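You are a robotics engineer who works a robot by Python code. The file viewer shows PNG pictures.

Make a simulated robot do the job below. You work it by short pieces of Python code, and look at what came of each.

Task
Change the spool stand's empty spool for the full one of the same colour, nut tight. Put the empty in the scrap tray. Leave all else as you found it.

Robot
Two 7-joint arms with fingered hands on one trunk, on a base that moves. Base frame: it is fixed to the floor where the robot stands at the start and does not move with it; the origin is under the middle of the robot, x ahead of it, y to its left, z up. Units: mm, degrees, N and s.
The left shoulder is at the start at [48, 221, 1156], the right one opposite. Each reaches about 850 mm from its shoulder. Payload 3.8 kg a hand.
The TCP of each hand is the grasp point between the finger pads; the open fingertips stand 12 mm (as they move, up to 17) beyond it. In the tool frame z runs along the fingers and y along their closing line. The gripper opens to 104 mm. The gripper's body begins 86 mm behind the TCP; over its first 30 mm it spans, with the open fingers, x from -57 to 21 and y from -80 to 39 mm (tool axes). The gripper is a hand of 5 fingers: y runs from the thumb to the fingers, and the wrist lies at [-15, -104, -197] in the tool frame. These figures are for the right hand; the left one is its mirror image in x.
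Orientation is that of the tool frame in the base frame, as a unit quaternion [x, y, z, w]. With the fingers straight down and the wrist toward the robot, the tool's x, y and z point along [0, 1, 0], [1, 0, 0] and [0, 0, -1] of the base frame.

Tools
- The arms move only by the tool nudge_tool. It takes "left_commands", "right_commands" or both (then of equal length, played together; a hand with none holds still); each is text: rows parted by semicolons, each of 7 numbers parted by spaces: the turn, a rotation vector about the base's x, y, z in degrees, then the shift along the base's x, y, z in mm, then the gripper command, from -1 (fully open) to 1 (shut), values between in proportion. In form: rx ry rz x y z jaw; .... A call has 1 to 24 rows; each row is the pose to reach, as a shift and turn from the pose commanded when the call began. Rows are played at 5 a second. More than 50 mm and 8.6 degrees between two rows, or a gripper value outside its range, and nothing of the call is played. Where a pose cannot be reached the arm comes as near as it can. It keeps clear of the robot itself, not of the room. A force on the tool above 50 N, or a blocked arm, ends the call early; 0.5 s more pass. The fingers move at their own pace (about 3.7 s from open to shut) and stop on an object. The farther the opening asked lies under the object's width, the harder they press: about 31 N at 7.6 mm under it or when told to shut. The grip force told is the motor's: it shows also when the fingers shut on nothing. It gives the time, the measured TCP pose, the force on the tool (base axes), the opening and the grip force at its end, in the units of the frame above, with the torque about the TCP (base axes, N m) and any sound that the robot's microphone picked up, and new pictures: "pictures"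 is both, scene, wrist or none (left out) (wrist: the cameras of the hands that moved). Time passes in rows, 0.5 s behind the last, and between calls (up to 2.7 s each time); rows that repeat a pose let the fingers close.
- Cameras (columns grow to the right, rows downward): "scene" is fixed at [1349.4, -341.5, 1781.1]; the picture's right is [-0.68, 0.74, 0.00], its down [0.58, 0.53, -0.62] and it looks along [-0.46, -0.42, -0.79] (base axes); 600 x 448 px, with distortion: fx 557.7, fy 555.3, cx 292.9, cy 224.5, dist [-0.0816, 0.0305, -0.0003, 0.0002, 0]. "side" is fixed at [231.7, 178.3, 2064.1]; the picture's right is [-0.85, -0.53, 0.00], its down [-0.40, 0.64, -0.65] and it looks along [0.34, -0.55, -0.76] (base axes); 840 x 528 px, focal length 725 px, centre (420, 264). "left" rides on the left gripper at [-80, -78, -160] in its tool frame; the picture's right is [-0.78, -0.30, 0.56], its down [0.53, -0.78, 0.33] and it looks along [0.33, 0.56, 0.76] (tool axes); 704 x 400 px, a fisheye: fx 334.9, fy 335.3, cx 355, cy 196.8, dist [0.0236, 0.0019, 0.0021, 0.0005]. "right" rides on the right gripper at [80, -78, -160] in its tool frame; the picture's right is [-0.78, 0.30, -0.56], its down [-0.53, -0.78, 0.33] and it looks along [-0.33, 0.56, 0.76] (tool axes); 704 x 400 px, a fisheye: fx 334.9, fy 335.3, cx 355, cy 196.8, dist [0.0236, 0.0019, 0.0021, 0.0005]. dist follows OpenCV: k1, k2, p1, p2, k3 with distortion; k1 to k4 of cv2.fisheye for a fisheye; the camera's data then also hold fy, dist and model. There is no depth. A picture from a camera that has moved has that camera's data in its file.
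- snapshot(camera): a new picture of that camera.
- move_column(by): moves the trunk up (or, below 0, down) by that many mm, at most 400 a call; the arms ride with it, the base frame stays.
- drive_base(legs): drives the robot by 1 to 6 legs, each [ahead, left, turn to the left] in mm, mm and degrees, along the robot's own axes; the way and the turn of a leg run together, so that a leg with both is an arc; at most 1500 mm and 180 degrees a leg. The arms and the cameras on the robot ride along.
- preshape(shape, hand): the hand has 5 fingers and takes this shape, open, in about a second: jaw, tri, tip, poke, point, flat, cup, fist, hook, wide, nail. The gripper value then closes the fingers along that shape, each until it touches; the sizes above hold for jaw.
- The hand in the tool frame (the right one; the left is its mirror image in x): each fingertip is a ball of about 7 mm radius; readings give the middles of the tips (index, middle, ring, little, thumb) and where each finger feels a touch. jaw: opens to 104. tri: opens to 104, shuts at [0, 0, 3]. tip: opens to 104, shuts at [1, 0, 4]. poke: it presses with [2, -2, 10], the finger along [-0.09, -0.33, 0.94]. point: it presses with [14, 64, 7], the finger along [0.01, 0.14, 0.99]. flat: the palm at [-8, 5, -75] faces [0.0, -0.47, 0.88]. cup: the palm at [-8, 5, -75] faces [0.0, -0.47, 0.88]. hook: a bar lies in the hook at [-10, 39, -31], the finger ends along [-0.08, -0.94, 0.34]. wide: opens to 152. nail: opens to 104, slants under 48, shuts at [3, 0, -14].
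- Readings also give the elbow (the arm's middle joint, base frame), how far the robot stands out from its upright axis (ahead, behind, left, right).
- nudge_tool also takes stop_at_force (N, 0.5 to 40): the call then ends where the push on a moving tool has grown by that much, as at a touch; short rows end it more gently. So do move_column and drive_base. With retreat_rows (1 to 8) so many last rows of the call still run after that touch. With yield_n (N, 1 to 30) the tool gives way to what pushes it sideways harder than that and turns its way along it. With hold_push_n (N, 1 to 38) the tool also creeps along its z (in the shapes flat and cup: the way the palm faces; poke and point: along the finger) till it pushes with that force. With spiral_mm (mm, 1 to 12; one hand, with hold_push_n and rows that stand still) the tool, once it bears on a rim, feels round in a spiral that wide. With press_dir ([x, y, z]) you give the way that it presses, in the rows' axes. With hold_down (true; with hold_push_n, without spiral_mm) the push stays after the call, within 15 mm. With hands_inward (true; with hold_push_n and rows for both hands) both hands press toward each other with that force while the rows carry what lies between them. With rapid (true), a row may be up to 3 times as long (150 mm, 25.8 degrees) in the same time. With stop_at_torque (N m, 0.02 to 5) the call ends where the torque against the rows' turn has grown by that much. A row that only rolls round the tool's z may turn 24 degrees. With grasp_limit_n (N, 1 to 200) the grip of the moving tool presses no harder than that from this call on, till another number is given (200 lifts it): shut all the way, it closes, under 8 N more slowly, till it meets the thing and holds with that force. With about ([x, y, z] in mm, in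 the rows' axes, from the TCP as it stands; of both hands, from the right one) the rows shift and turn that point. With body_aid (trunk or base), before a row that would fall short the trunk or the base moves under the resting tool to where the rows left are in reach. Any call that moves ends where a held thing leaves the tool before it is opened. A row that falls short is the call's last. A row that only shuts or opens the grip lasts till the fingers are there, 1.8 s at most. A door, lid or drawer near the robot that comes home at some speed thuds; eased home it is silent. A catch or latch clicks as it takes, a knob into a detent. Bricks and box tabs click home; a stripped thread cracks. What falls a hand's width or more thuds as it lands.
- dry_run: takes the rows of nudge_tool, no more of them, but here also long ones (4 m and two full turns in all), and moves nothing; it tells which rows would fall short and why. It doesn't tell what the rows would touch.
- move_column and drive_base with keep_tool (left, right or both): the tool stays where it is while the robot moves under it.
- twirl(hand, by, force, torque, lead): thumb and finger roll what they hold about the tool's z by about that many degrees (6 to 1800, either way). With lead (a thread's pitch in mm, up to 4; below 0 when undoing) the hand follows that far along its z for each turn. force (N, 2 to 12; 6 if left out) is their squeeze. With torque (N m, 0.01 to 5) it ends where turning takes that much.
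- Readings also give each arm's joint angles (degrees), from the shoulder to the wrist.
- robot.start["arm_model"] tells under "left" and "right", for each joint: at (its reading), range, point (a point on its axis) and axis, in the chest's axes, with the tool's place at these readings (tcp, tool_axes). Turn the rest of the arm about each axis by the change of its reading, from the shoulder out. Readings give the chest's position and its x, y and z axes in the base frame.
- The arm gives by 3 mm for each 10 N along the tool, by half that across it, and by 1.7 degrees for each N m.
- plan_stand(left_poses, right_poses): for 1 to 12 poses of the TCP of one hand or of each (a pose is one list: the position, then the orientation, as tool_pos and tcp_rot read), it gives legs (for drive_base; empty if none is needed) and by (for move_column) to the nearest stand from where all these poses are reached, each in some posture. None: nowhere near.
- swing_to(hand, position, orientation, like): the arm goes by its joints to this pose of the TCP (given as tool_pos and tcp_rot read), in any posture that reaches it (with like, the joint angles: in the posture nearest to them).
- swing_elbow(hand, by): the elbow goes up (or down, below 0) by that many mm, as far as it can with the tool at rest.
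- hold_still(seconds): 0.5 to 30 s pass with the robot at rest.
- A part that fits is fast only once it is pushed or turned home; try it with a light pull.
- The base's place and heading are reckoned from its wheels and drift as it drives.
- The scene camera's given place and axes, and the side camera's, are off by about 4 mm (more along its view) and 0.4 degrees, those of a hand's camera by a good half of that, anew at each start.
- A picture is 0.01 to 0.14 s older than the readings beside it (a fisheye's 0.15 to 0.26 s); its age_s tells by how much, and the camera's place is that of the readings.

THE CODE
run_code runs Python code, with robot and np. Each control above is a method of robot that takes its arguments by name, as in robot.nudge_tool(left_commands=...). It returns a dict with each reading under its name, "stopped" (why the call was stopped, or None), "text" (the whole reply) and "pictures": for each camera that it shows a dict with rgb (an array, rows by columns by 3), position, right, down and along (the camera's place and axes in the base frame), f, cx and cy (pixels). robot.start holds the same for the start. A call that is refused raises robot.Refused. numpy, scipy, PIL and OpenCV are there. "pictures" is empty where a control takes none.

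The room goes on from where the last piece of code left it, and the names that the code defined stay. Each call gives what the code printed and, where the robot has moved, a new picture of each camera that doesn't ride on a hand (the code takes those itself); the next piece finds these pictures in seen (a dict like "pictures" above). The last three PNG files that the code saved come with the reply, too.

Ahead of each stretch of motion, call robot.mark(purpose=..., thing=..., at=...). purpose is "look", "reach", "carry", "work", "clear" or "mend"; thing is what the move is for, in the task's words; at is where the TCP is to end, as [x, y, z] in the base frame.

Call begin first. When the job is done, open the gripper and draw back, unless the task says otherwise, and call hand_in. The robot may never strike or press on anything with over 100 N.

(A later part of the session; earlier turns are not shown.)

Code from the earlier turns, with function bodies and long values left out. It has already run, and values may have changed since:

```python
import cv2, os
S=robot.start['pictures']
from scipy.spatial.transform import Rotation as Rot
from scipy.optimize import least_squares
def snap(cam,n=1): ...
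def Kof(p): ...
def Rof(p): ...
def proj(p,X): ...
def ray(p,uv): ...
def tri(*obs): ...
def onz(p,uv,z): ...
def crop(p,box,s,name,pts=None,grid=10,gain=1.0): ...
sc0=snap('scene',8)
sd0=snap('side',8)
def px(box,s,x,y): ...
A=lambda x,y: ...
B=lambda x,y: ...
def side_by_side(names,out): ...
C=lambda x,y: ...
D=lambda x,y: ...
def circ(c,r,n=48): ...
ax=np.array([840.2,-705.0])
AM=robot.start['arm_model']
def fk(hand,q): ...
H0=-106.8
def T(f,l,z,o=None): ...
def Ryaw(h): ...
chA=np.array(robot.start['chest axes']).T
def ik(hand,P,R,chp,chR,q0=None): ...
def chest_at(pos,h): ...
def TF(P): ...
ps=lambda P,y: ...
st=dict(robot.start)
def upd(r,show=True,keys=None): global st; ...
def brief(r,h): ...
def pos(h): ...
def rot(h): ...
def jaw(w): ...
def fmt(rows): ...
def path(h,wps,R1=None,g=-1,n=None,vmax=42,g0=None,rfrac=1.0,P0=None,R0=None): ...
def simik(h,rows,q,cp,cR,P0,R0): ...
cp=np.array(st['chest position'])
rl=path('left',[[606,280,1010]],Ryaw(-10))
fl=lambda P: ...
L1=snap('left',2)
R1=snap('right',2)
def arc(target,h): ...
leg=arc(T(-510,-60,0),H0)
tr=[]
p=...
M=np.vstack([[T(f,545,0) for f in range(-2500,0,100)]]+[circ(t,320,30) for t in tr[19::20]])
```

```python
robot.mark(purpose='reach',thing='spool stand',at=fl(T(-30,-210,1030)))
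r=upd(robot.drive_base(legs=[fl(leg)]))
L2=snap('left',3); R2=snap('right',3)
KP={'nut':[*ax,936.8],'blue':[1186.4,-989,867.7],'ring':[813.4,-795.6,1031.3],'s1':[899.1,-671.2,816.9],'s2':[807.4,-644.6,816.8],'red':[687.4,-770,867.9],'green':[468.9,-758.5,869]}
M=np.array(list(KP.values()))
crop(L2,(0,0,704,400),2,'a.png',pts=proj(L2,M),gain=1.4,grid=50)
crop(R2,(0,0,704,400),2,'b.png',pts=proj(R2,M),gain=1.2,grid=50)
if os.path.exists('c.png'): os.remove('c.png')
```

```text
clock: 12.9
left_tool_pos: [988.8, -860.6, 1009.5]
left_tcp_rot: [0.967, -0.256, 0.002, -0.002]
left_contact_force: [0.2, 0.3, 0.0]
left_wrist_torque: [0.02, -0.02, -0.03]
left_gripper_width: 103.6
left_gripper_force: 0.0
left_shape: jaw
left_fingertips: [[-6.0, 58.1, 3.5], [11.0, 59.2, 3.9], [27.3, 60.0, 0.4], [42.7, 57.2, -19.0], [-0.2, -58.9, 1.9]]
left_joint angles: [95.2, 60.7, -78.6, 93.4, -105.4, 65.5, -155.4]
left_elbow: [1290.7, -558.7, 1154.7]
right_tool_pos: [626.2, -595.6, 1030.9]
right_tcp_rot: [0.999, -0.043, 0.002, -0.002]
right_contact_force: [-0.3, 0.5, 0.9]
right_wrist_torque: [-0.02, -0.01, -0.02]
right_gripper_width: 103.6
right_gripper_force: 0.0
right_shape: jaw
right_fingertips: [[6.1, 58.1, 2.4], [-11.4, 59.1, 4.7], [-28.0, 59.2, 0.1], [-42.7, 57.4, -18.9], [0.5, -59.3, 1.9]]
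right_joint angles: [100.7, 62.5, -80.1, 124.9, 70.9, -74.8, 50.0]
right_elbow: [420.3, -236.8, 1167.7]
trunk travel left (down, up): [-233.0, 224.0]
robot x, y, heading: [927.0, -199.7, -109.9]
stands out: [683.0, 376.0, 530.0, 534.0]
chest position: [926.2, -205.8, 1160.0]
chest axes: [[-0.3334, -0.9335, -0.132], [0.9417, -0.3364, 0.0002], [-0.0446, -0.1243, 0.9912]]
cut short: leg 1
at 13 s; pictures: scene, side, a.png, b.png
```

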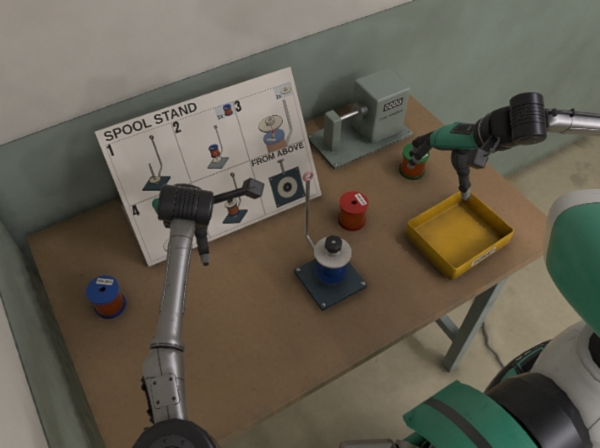

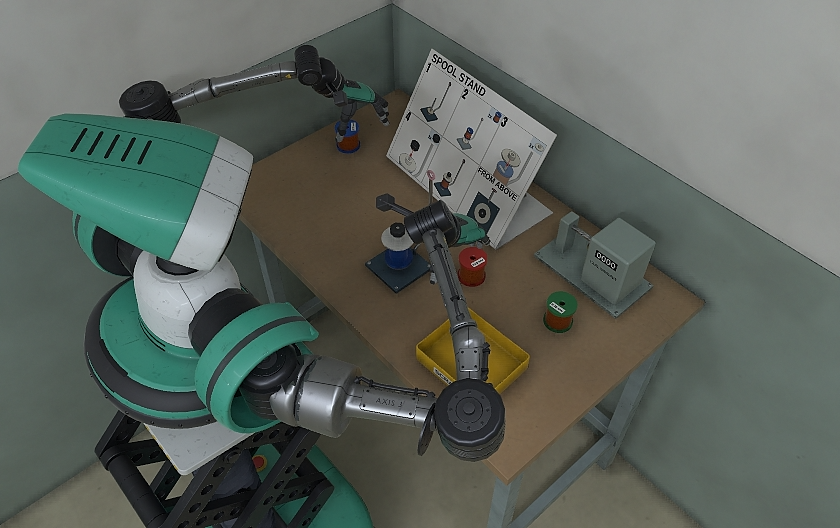

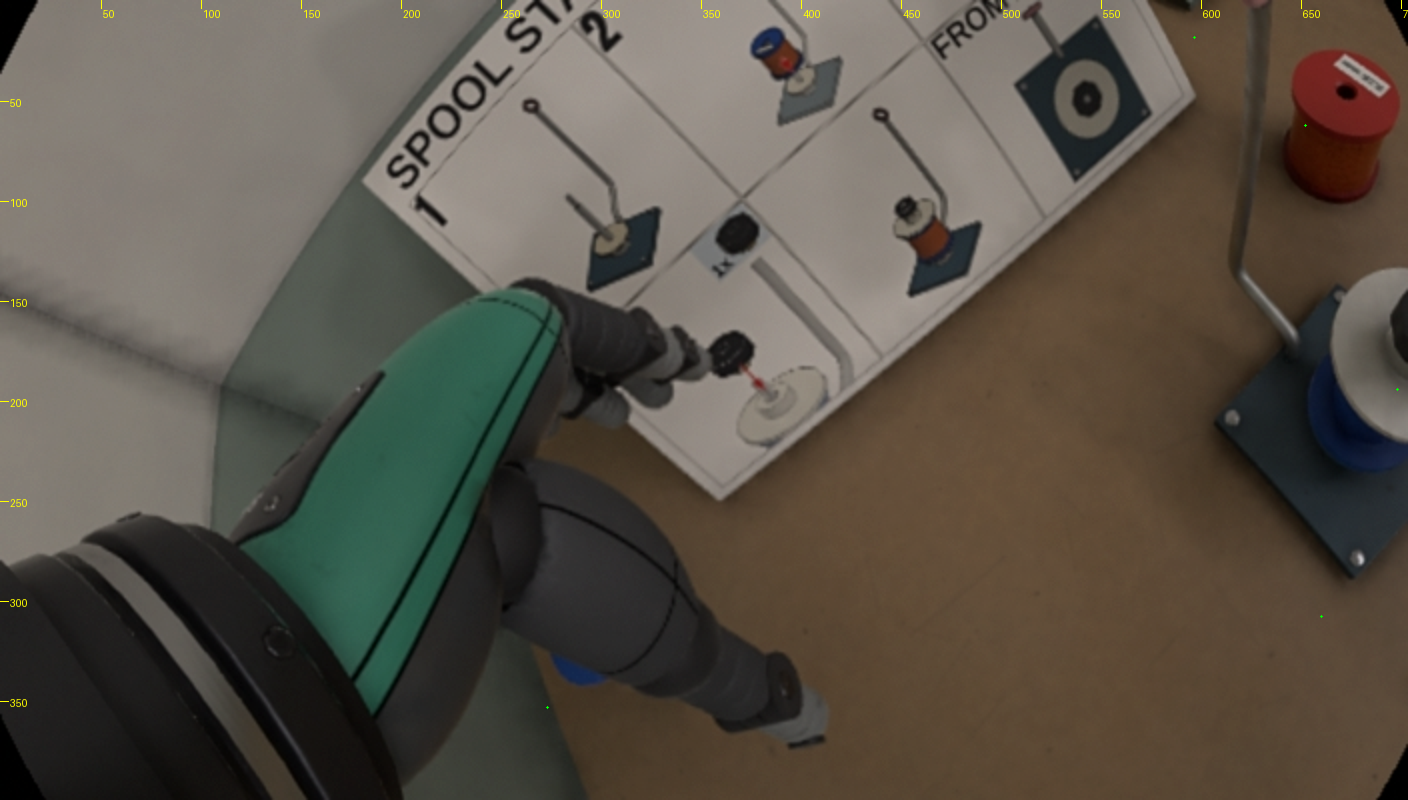

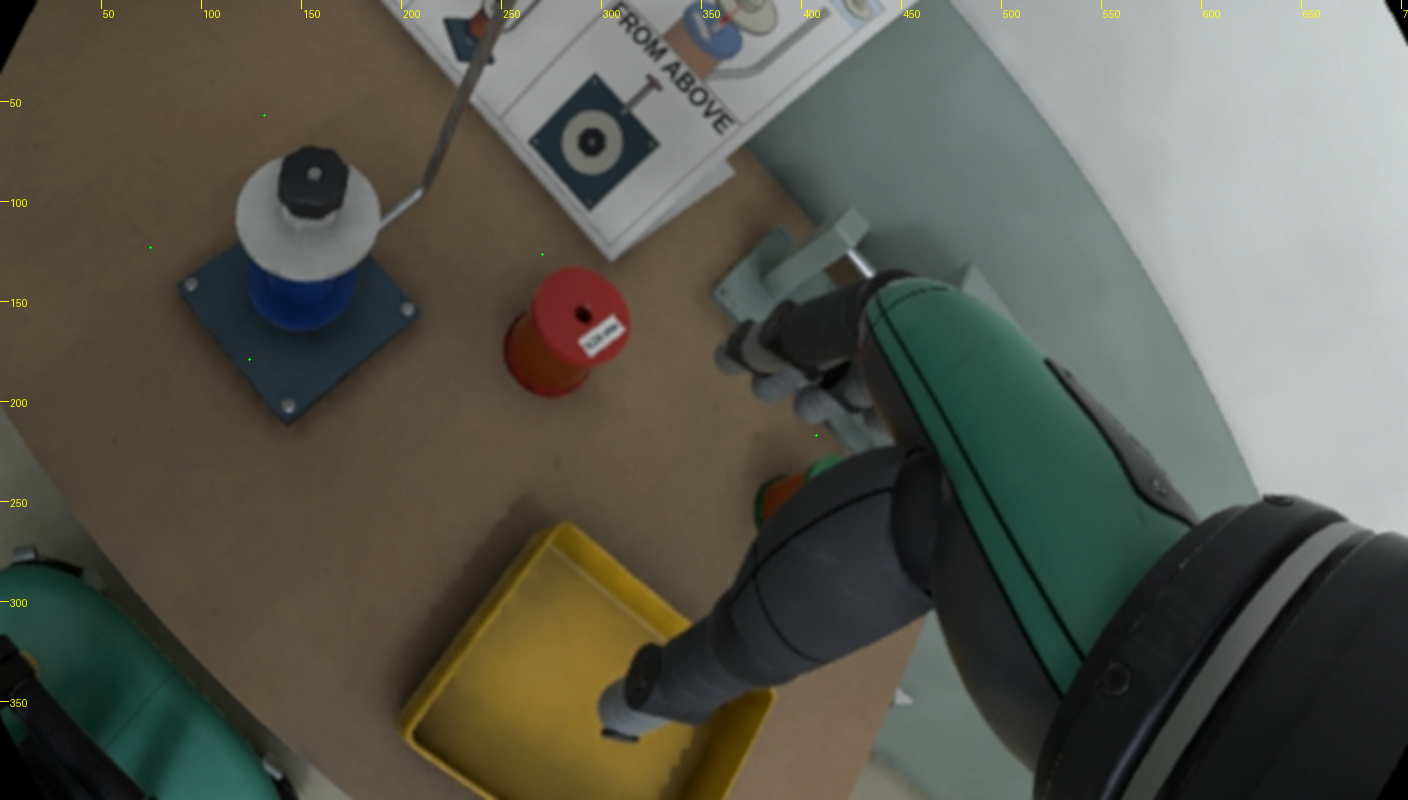

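```python
print(r['stopped'],{k:v for k,v in r.items() if not k.startswith(('left','right','text','pictures'))})
L2=snap('left',8); R2=snap('right',8)
crop(R2,(80,55,230,225),7,'a.png',gain=2.0)
crop(L2,(590,15,704,300),4.5,'b.png',gain=2.0)
crop(R2,(240,120,330,210),8,'c.png',gain=1.8)
```

```text
None {'stopped': None, 'clock': 12.9, 'trunk travel left (down, up)': [-233.0, 224.0], 'robot x, y, heading': [927.0, -199.7, -109.9], 'stands out': [683.0, 376.0, 530.0, 534.0], 'chest position': [926.2, -205.8, 1160.0], 'chest axes': [[-0.3334, -0.9335, -0.132], [0.9417, -0.3364, 0.0002], [-0.0446, -0.1243, 0.9912]], 'cut short': 'leg 1'}
at 13 s; pictures: a.png, b.png, c.png
```

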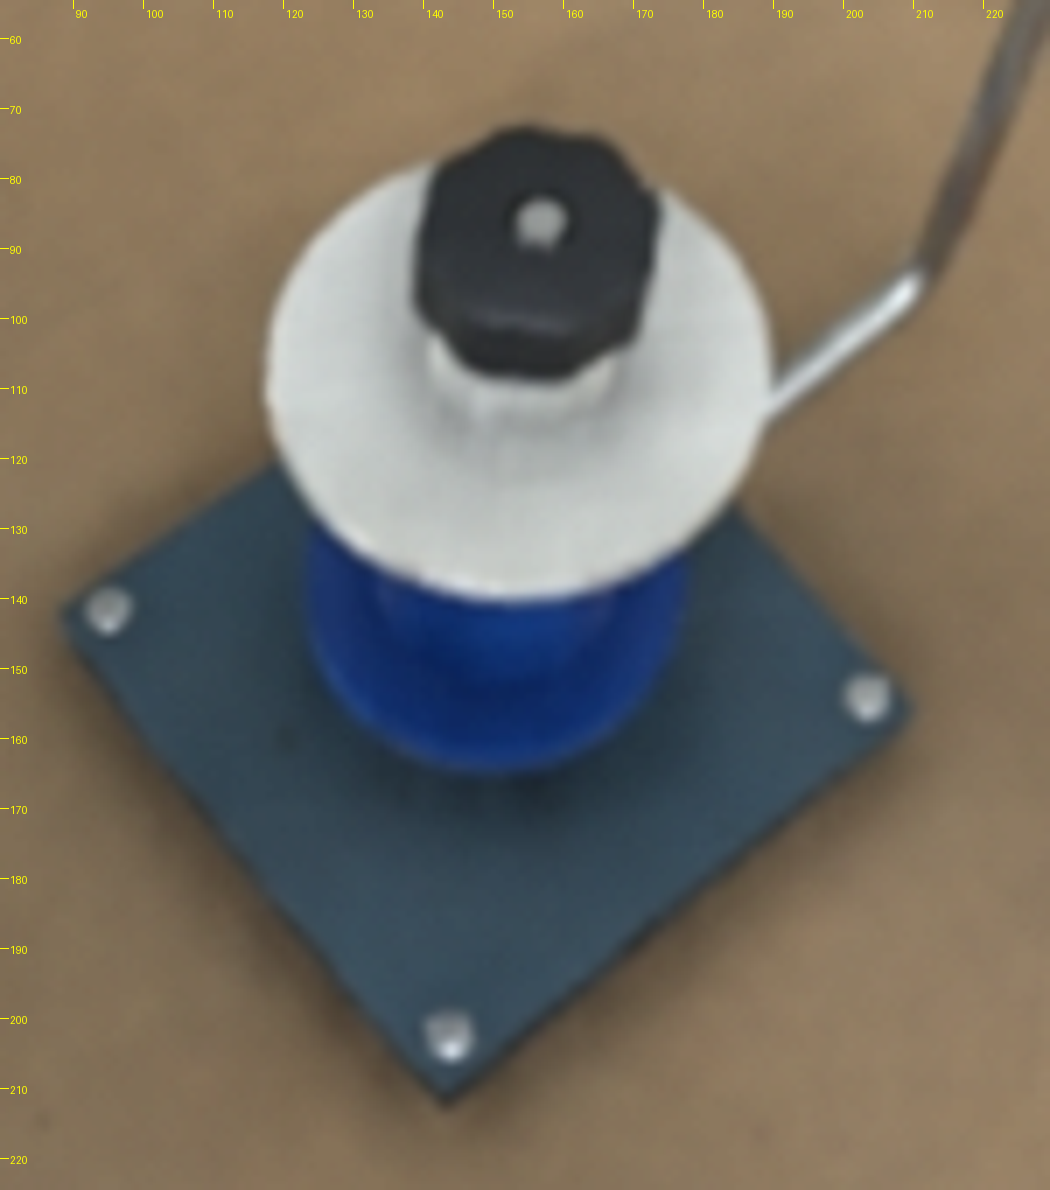

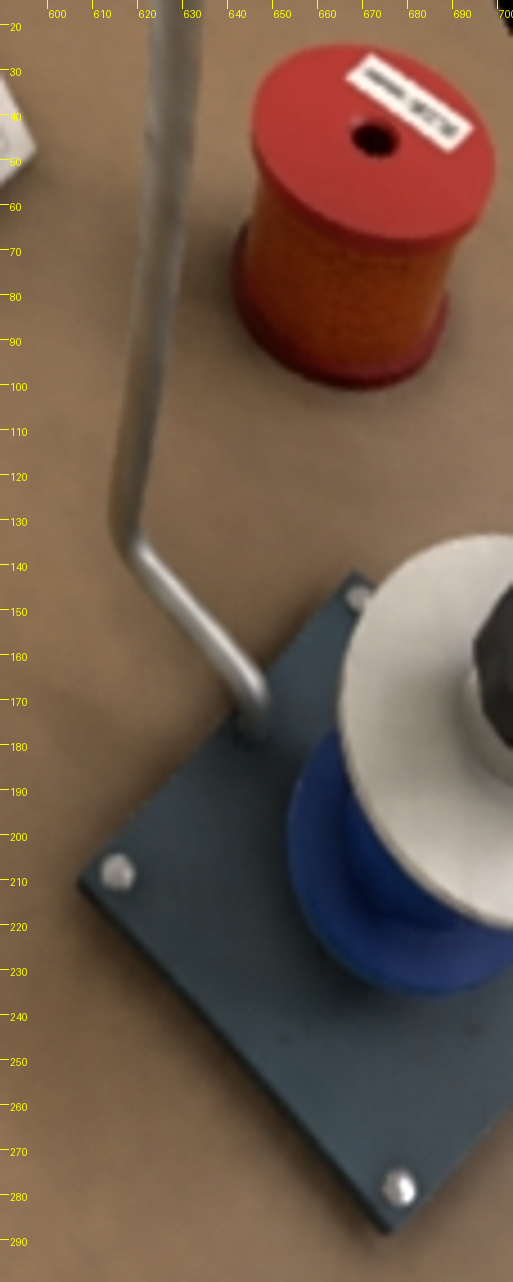

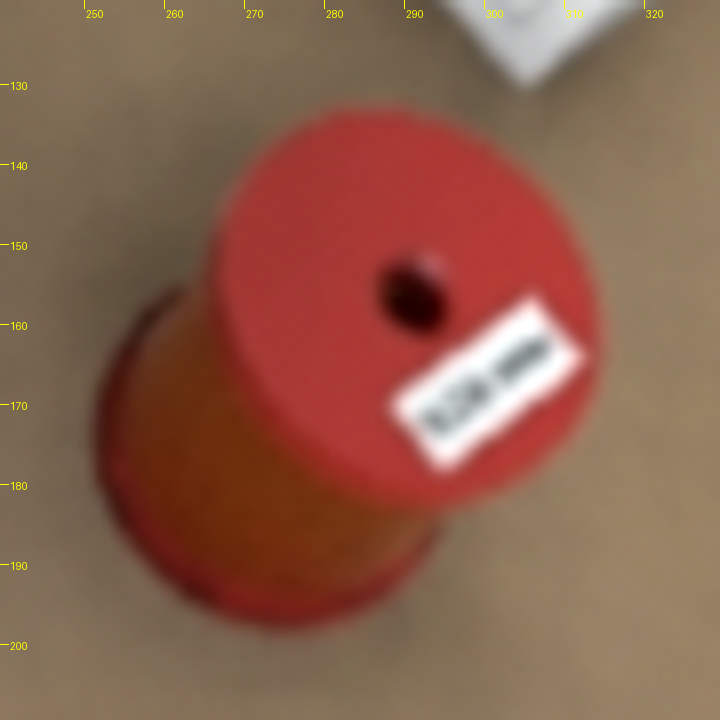

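```python
OBS=[]  # (camname, picture, toolpose or None, point name, uv, sigma)
def tag(p,h):
    p['hand']=h; p['P']=pos(h); p['R']=rot(h).as_matrix(); return p
tag(L2,'left'); tag(R2,'right'); sc0['hand']='scene'; sd0['hand']='side'
def ob(p,n,uv,s=.4): OBS.append((p,n,np.array(uv,float),s))
for n,a,b in [('tip',A(389,656),B(385,608)),('ring',A(184,129),B(684,134)),('s1',A(310,1156),B(126,929)),('s2',A(625,988),B(374,1147)),
  ('red',A(553,338),(472.5,257.5)),('blue',px((75,265),12,330,293),px((320,108),14,372,269)),('green',C(129,133),D(1626,116)),
  ('t1',C(78,552),D(1143,132)),('t2',C(425,352),D(1464,382)),('t3',C(714,602),D(1218,602)),('t4',C(365,834),D(899,330)),
  ('spot',px((75,265),12,78,127),px((320,108),14,711,235))]:
    ob(sc0,n,a); ob(sd0,n,b)
for n,a,b in [('bbl',(149,266),(386,156)),('bbr',(321.3,194),(496,248)),('btl',(95,132),(431,48))]: ob(sc0,n,a,.8); ob(sd0,n,b,.8)
ob(sc0,'s4',A(106,877)); ob(sd0,'s3',B(664,951))
E=lambda x,y:px((80,55),7,x,y); F=lambda x,y:px((590,15),4.5,x,y)
ob(R2,'tip',E(541,221));ob(R2,'s1',E(108,609));ob(R2,'s2',E(449,1034));ob(R2,'s3',E(867,696));ob(R2,'red',px((240,120),8,414,296))
ob(R2,'bbr',(305,130.5),1);ob(R2,'t1',(282.5,262),2);ob(R2,'t4',(204,367),2)
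ob(L2,'red',F(373,136));ob(L2,'s4',F(117,872));ob(L2,'s1',F(399,1187));ob(L2,'s3',F(360,599),.7)
ob(L2,'bbl',(360,250),1);ob(L2,'bbr',(597.5,48),1);ob(L2,'btl',(181,90),1)
def corr(p,CP):
    h=p['hand']; q=dict(p); d=CP[h]
    if h in('left','right'):
        Rw=p['R']@Rot.from_rotvec(d[3:],degrees=True).as_matrix()@p['R'].T; q['position']=p['position']+p['R']@d[:3]
    else:
        o=CP['odo']; Ro=Rot.from_euler('z',o[2],degrees=True).as_matrix(); c=np.array([840,-705,0.])
        Rw=Ro@Rot.from_rotvec(d[3:],degrees=True).as_matrix(); q['position']=Ro@(p['position']+d[:3]-c)+c+[o[0],o[1],0]
    for k in('right','down','along'): q[k]=Rw@p[k]
    return q
TOBS=[] # (picture, tool point, uv, sigma)
PT={}
def bundle(verbose=True):
    global CP,PT
    names=sorted({o[1] for o in OBS}); cams=['scene','side','left','right']
    X0=[PT[n] if n in PT else tri(*[(o[0],o[2]) for o in OBS if o[1]==n])[0] for n in names]
    def un(x):
        CP={c:x[3+6*i:9+6*i] for i,c in enumerate(cams)}; CP['odo']=x[:3]
        return CP,dict(zip(names,x[27:].reshape(-1,3)))
    def f(x):
        CP,PT=un(x); r=[]; cache={}
        for p,n,uv,s in OBS:
            if id(p) not in cache: cache[id(p)]=corr(p,CP)
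            r+=list((proj(cache[id(p)],PT[n])[0]-uv)/s)
        for p,t,uv,s in TOBS: r+=list((proj(corr(p,CP),p['P']+p['R']@np.array(t))[0]-uv)/s)
        for c in cams:
            k=1 if c in('scene','side') else .55
            r+=list(CP[c][:3]/(3*k))+list(CP[c][3:]/(.3*k))
        return np.array(r)
    s=least_squares(f,np.r_[np.zeros(27),np.ravel(X0)]); CP,PT=un(s.x)
    sd=np.sqrt(np.diag(np.linalg.inv(s.jac.T@s.jac)))[27:].reshape(-1,3)
    if verbose:
        print('cost',s.cost,len(s.fun)); print(CP)
        for n,e in zip(names,sd): print(n,PT[n],e)
        for i,o in enumerate(OBS):
            if np.abs(s.fun[2*i:2*i+2]).max()>1.8: print('res',o[0]['hand'],o[1],s.fun[2*i:2*i+2]*o[3])
bundle()
def ball(p,c,r=7,n=24):
    d=c-p['position']; d/=np.linalg.norm(d); a=np.cross(d,p['right']); a/=np.linalg.norm(a); b=np.cross(d,a)
    t=np.linspace(0,2*np.pi,n,endpoint=False); return c+r*(np.outer(np.cos(t),a)+np.outer(np.sin(t),b))
def tips(p,h,idx=(0,1,4)): return np.vstack([ball(p,pos(h)+rot(h).apply(st[h+'_fingertips'][i])) for i in idx])
q=corr(R2,CP); crop(R2,(280,140,440,380),5,'a.png',pts=proj(q,tips(q,'right')),gain=1.8,grid=20)
q=corr(L2,CP); crop(L2,(270,140,430,380),5,'b.png',pts=proj(q,tips(q,'left')),gain=1.8,grid=20)
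side_by_side(['a.png','b.png'],'a.png')
```

```text
cost 6.506565379474283 118
{'scene': array([ 0.29, -0.39, -1.09,  0.16, -0.27,  0.04]), 'side': array([-0.29,  0.39, -0.52,  0.08, -0.03,  0.01]), 'left': array([ 0.45,  0.19,  0.54, -0.03,  0.03,  0.05]), 'right': array([-0.33, -0.36, -1.03, -0.01, -0.06, -0.05]), 'odo': array([-39.04,   8.51,  -3.35])}
bbl [ 1021.79 -1009.21   802.66] [1.97 3.26 4.03]
bbr [ 632.53 -849.75  801.94] [1.96 2.11 2.8 ]
blue [ 1134.34 -1001.43   861.2 ] [1.99 2.95 3.3 ]
btl [  964.36 -1147.67  1063.94] [1.9  3.31 2.21]
green [ 429.32 -729.2   860.86] [1.96 2.18 2.69]
red [ 647.58 -753.23  860.82] [1.58 1.55 2.02]
ring [ 771.83 -786.01 1025.46] [1.6  1.75 1.91]
s1 [ 865.58 -667.04  810.53] [1.42 1.44 2.18]
s2 [ 775.34 -634.61  809.77] [1.48 1.51 2.43]
s3 [ 742.52 -725.39  809.61] [1.5  1.58 2.3 ]
s4 [ 833.3  -757.82  811.13] [1.75 1.52 3.43]
spot [ 1127.83 -1106.21   798.68] [2.23 3.54 3.68]
t1 [ 607.44 -637.89  843.8 ] [1.72 1.75 2.46]
t2 [ 439.82 -588.23  841.39] [1.98 2.08 2.79]
t3 [ 482.57 -449.41  843.9 ] [2.05 2.   2.81]
t4 [ 649.32 -499.17  844.63] [1.78 1.69 2.44]
tip [ 804.06 -696.64  930.51] [1.41 1.55 1.91]
at 13 s; pictures: a.png
```

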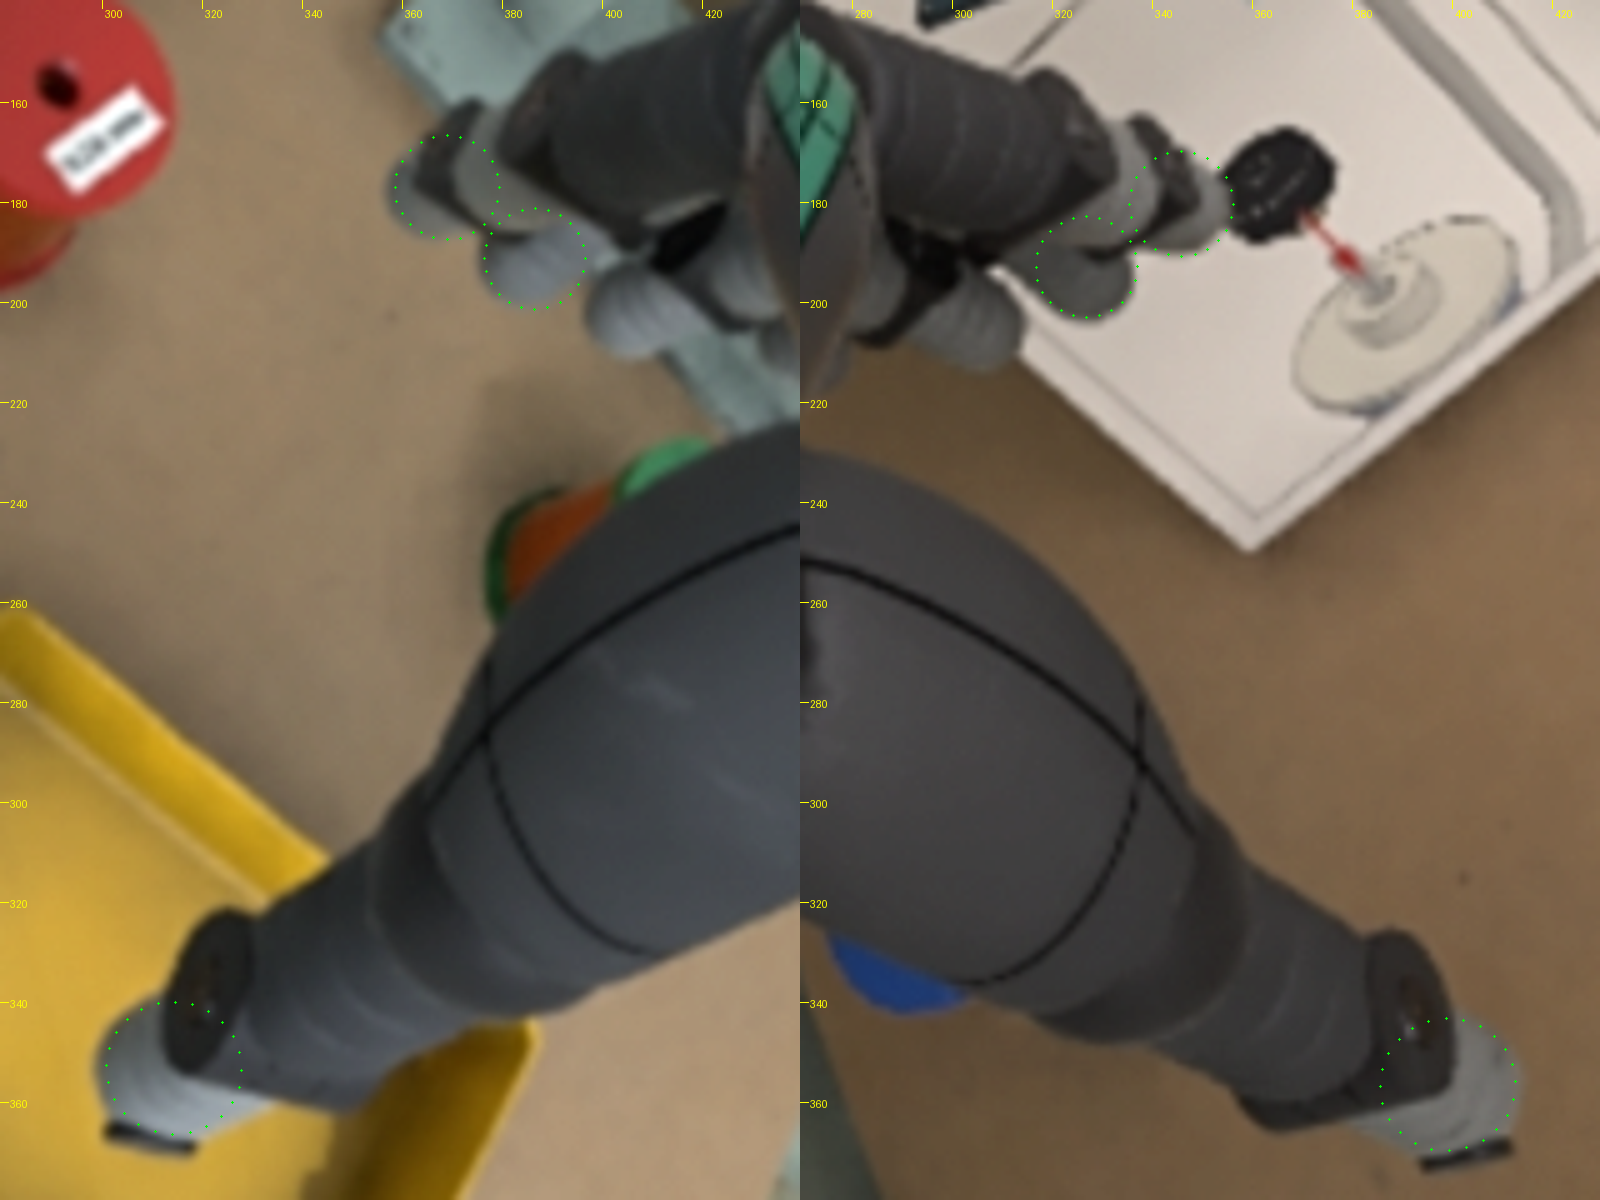

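```python
H0=-110.1
ef=np.array([np.cos(np.radians(H0)),np.sin(np.radians(H0)),0]); el=np.array([-ef[1],ef[0],0])
ax=PT['tip'][:2].copy()
RN=Ryaw(H0+15)
robot.mark(purpose='reach',thing='nut',at=fl(T(0,0,927)))
brief(robot.preshape(shape='tip',hand='right'),'right')
rows=path('right',[T(-8,-55,1000),T(0,0,962)],RN,g=jaw(58),vmax=32)
print(robot.dry_run(right_commands=fmt(rows))['text'])
brief(robot.nudge_tool(right_commands=fmt(rows)),'right')
R3=tag(snap('right',6),'right'); q=corr(R3,CP)
def model_stand(): return np.vstack([circ([*ax,930.5],3,10),circ([*ax,928.5],16,30),circ([*ax,916.5],16,30),circ([*ax,896],36),circ([*ax,831],31.5)]+[PT[k] for k in('s1','s2','s3','s4')])
crop(R3,(0,0,704,400),2,'a.png',gain=1.5,grid=50)
crop(R3,(220,180,400,400),5,'b.png',pts=proj(q,np.vstack([model_stand(),tips(q,'right',(0,4))])),gain=1.8,grid=20)
```

```text
clock: 13.8
   right_tool_pos: [626.4, -595.6, 1031.0]
   right_tcp_rot: [0.999, -0.043, 0.002, -0.002]
   right_contact_force: [-0.9, 0.4, 1.1]
   right_wrist_torque: [0.0, -0.05, 0.01]
   right_gripper_width: 103.5
   right_gripper_force: 0.0
   right_shape: tip
   right_fingertips: [[0.7, 58.1, 3.9], [-8.8, -3.5, -42.3], [-25.0, -8.6, -49.7], [-35.7, -9.5, -55.0], [0.5, -59.3, 1.9]]
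   right_joint angles: [100.7, 62.5, -80.1, 125.0, 70.9, -74.8, 50.0]
   right_elbow: [422.2, -235.0, 1168.2]
every row is in reach
right fingertips at the last pose, as now bent (base frame): [[801.0, -754.0, 958.0], [797.0, -691.0, 1003.0], [781.0, -686.0, 1011.0], [770.0, -684.0, 1016.0], [811.0, -637.0, 959.0]]
clock: 16.4 | right joints allow a turn about the tool's z of: [120.0, -150.0]
   right_tool_pos: [806.4, -696.8, 961.1]
   right_tcp_rot: [0.999, -0.043, 0.0, 0.001]
   right_contact_force: [-0.5, -0.4, -0.5]
   right_wrist_torque: [-0.01, 0.02, 0.01]
   right_gripper_width: 58.1
   right_gripper_force: 0.1
   right_shape: tip
   right_fingertips: [[0.6, 35.7, 3.7], [-8.9, -4.0, -47.2], [-24.6, -7.0, -55.0], [-36.9, -7.8, -61.2], [0.2, -37.0, 3.4]]
   right_joint angles: [96.2, 22.9, -88.4, 103.1, 54.8, -76.6, 69.2]
   right_elbow: [529.9, -399.8, 1149.9]
at 16 s; pictures: scene, side, a.png, b.png
```

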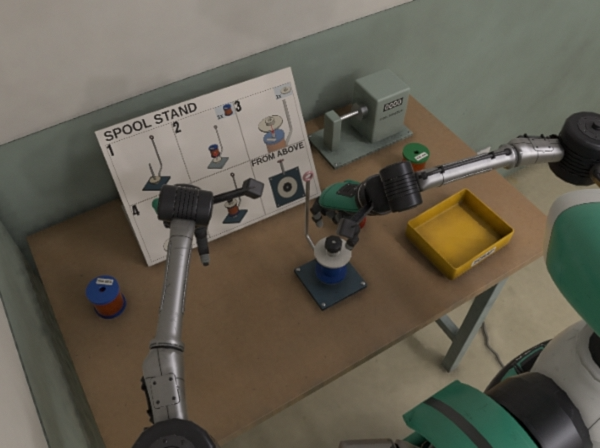

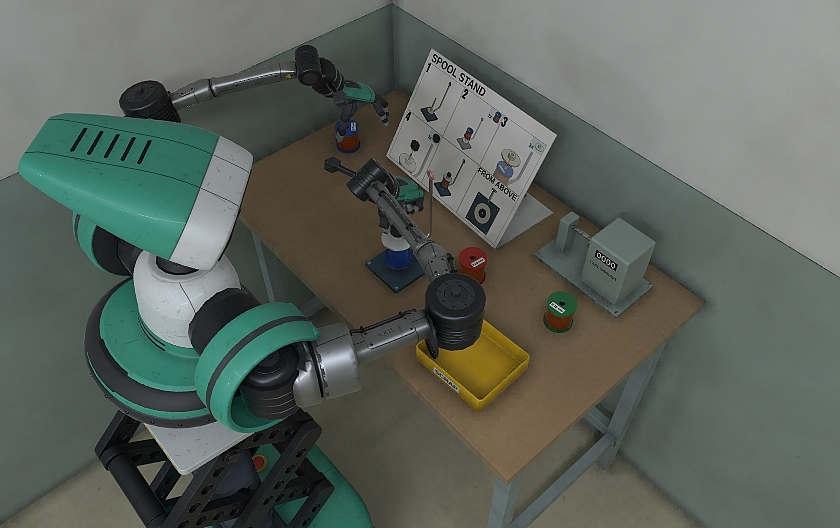

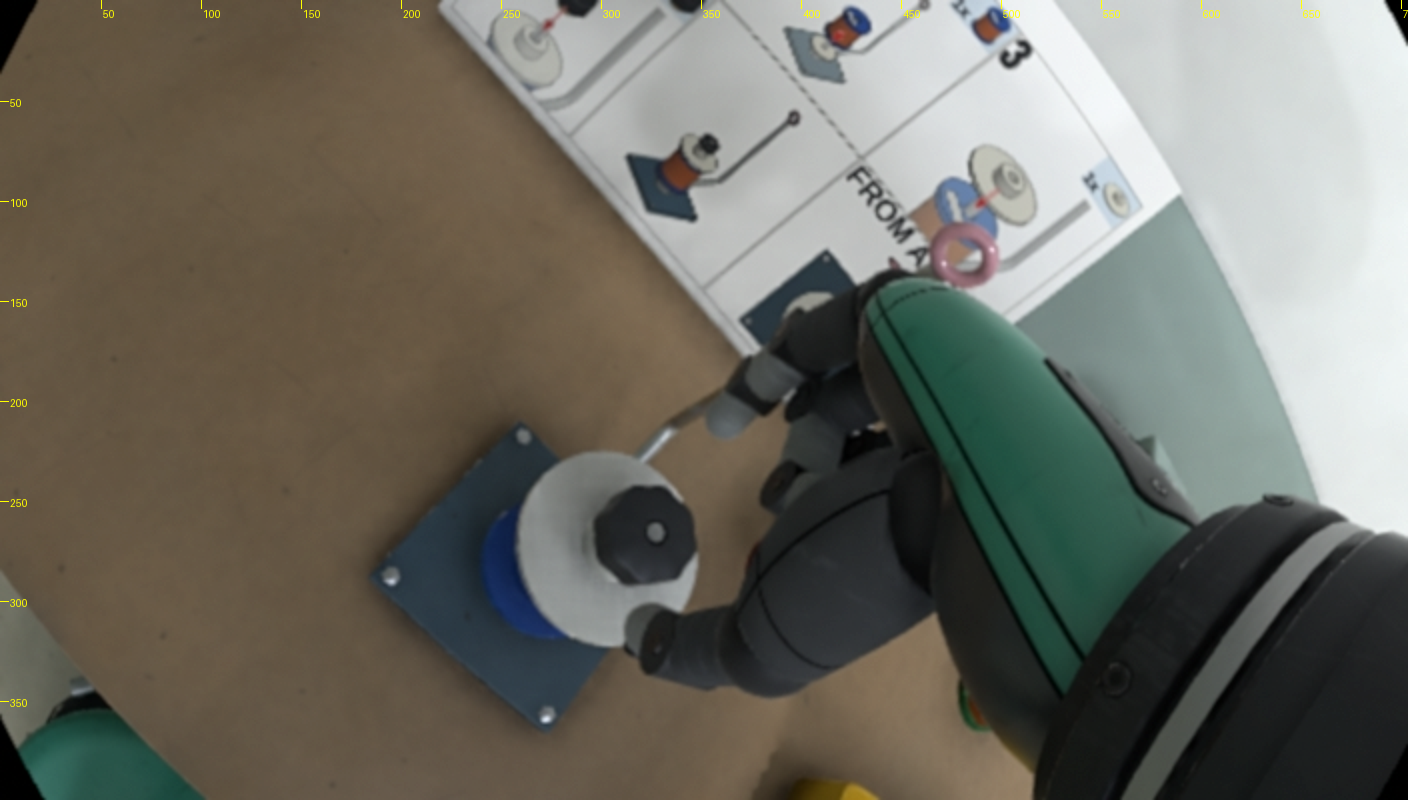

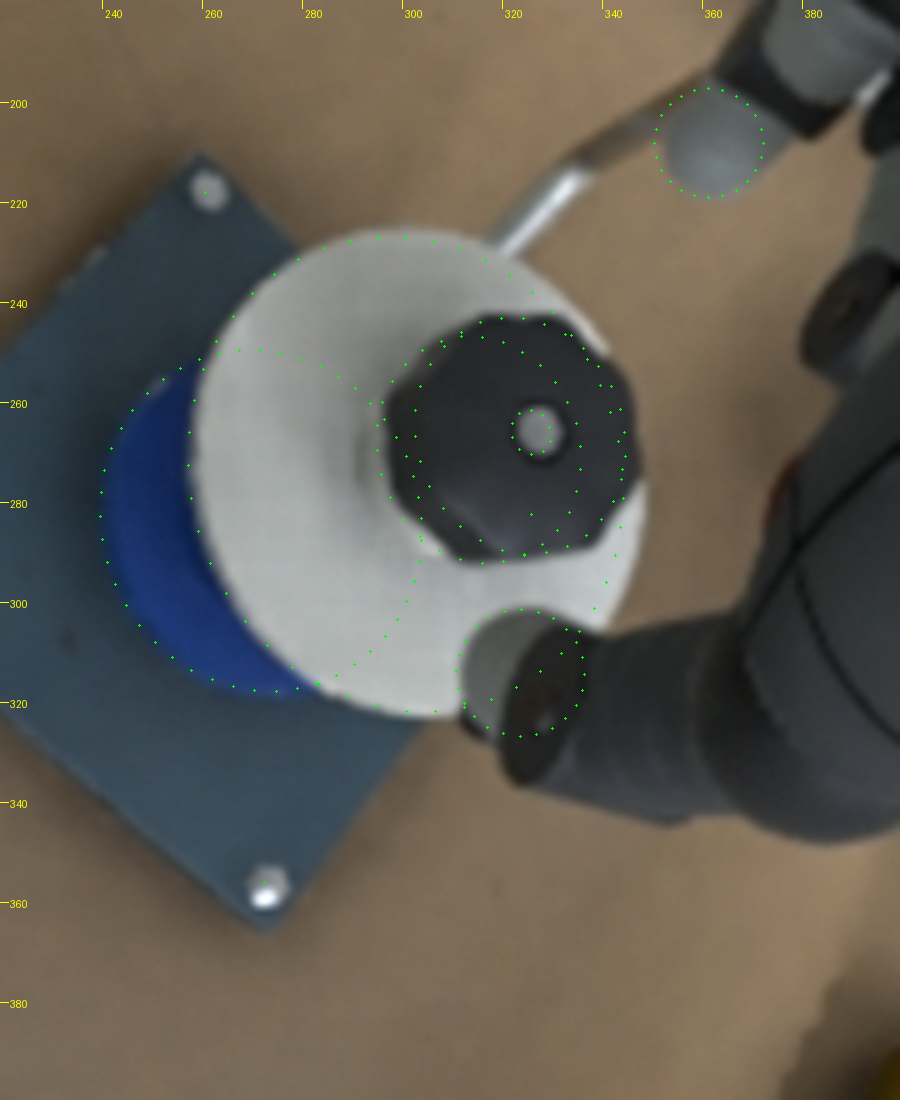

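```python
s=robot.snapshot(camera='right'); print(s['text']); print(s['pictures']['right']['position'],R3['position'])
for p in (R2,R3): print(p['R'].T@(p['position']-p['P']))
G=lambda x,y:px((220,180),5,x,y)
ob(R3,'tip',G(538,431));ob(R3,'s4',G(209,190));ob(R3,'s2',G(268,886));ob(R3,'s1',(195,287.3),.6);ob(R3,'ring',(481.8,127),.7)
TOBS.append((R3,st['right_fingertips'][0],G(710,146),.8)); TOBS.append((R3,st['right_fingertips'][4],G(524,672),.8))
bundle()
ax=PT['tip'][:2].copy(); print('screw centre',np.mean([PT[k] for k in('s1','s2','s3','s4')],0))
zt=PT['tip'][2]
def model_stand(): return np.vstack([circ([*ax,zt],3,10),circ([*ax,zt-1],16,30),circ([*ax,zt-13],16,30),circ([*ax,zt-33],36),circ([*ax,zt-30],13,24),circ([*ax,zt-99],31.5)]+[PT[k] for k in('s1','s2','s3','s4')])
crop(R3,(230,210,360,335),7,'a.png',pts=proj(corr(R3,CP),model_stand()),gain=1.8)
crop(R2,(105,60,205,175),8,'b.png',pts=proj(corr(R2,CP),model_stand()),gain=1.8)
side_by_side(['a.png','b.png'],'a.png')
crop(R3,(440,60,540,140),10,'b.png',gain=1.3)
```

```text
taken
[ 893.  -624.5 1120.5] [ 893.  -624.5 1120.5]
[  81.2   -79.78 -157.26]
[  80.08  -79.16 -159.55]
cost 9.79454174121811 132
{'scene': array([-0.03, -0.25, -0.04,  0.11, -0.33,  0.04]), 'side': array([ 0.03,  0.25, -0.26,  0.06, -0.08,  0.01]), 'left': array([ 0.57,  0.25, -0.12, -0.07,  0.07,  0.13]), 'right': array([-0.23, -0.6 , -0.98, -0.1 ,  0.02, -0.  ]), 'odo': array([-39.74,   8.93,  -3.43])}
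bbl [ 1021.49 -1009.36   804.4 ] [1.4  2.85 3.61]
bbr [ 632.85 -849.64  803.05] [1.42 1.61 2.23]
blue [ 1133.99 -1001.79   863.14] [1.38 2.41 2.71]
btl [  963.79 -1147.93  1065.16] [1.42 2.97 1.98]
green [ 429.69 -728.81  861.84] [1.36 1.72 2.12]
red [ 647.99 -753.16  861.73] [0.88 0.92 1.33]
ring [ 771.82 -785.48 1027.79] [0.91 1.03 1.13]
s1 [ 866.05 -667.49  811.51] [0.72 0.68 1.41]
s2 [ 775.71 -634.49  811.45] [0.77 0.66 1.28]
s3 [ 742.93 -725.53  810.6 ] [0.84 0.95 1.59]
s4 [ 833.72 -758.1   813.01] [0.85 0.92 2.11]
spot [ 1127.39 -1106.6    800.67] [1.65 2.93 3.05]
t1 [ 607.94 -637.77  844.91] [1.13 1.19 1.83]
t2 [ 440.42 -587.92  842.27] [1.39 1.59 2.16]
t3 [ 483.37 -449.22  844.72] [1.48 1.43 2.17]
t4 [ 650.   -499.21  845.66] [1.18 1.03 1.8 ]
tip [ 804.12 -696.65  931.68] [0.64 0.58 1.1 ]
screw centre [ 804.6  -696.4   811.64]
at 16 s; pictures: a.png, b.png
```

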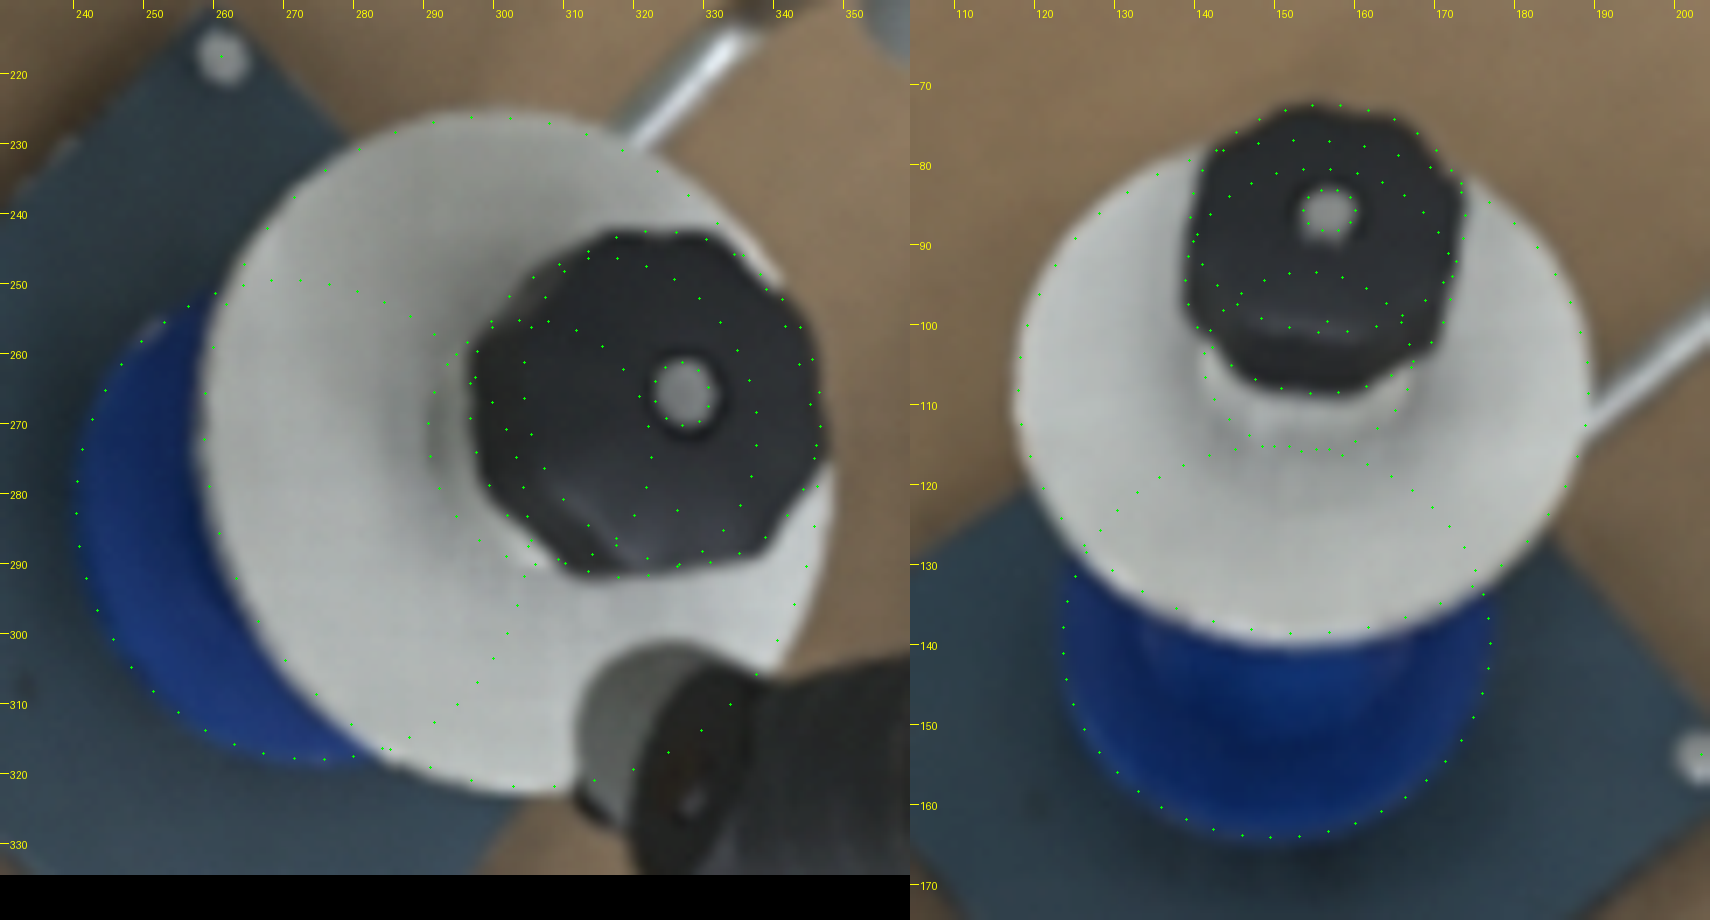

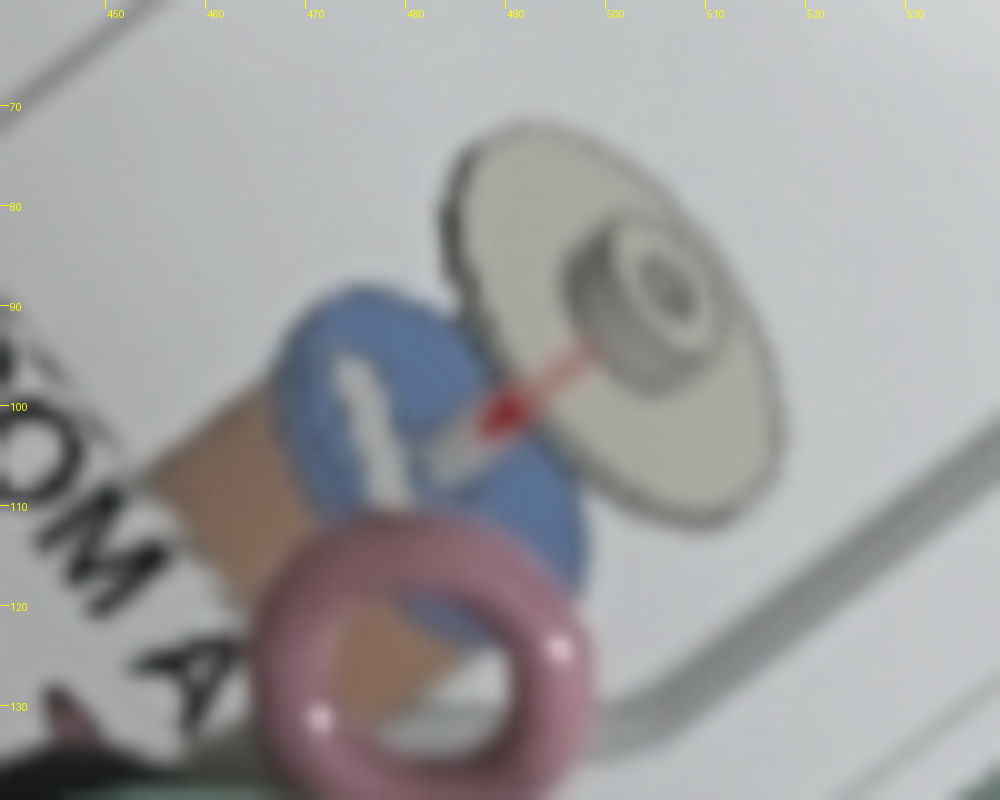

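```python
tgt=np.array([*ax,928.])-RN.apply([.4,-.5,0])
robot.mark(purpose='reach',thing='nut',at=fl(tgt))
rows=path('right',[tgt],None,g=jaw(44),n=5)
brief(robot.nudge_tool(right_commands=fmt(rows)),'right')
R4=tag(snap('right',4),'right'); q=corr(R4,CP); print(R4['R'].T@(R4['position']-R4['P']))
crop(R4,(260,190,410,350),6,'a.png',pts=proj(q,np.vstack([model_stand(),tips(q,'right',(0,4))])),gain=1.8,grid=20)
sc=snap('scene',4); crop(sc,(295,200,375,290),10,'b.png',gain=1.6)
side_by_side(['a.png','b.png'],'a.png')
```

```text
clock: 17.8 | right joints allow a turn about the tool's z of: [120.0, -140.0]
   right_tool_pos: [802.8, -696.8, 927.1]
   right_tcp_rot: [0.999, -0.043, 0.0, 0.001]
   right_contact_force: [-0.1, -0.2, -0.1]
   right_wrist_torque: [0.0, 0.02, -0.01]
   right_gripper_width: 43.7
   right_gripper_force: 0.0
   right_shape: tip
   right_fingertips: [[-0.7, 29.5, 3.8], [-8.9, -4.0, -47.2], [-24.6, -7.0, -55.0], [-36.4, -8.0, -62.8], [0.1, -30.2, 3.1]]
   right_joint angles: [93.0, 23.4, -90.4, 102.8, 50.9, -74.1, 70.1]
   right_elbow: [529.7, -399.6, 1133.6]
[  81.12  -78.74 -159.25]
at 18 s; pictures: scene, side, a.png
```

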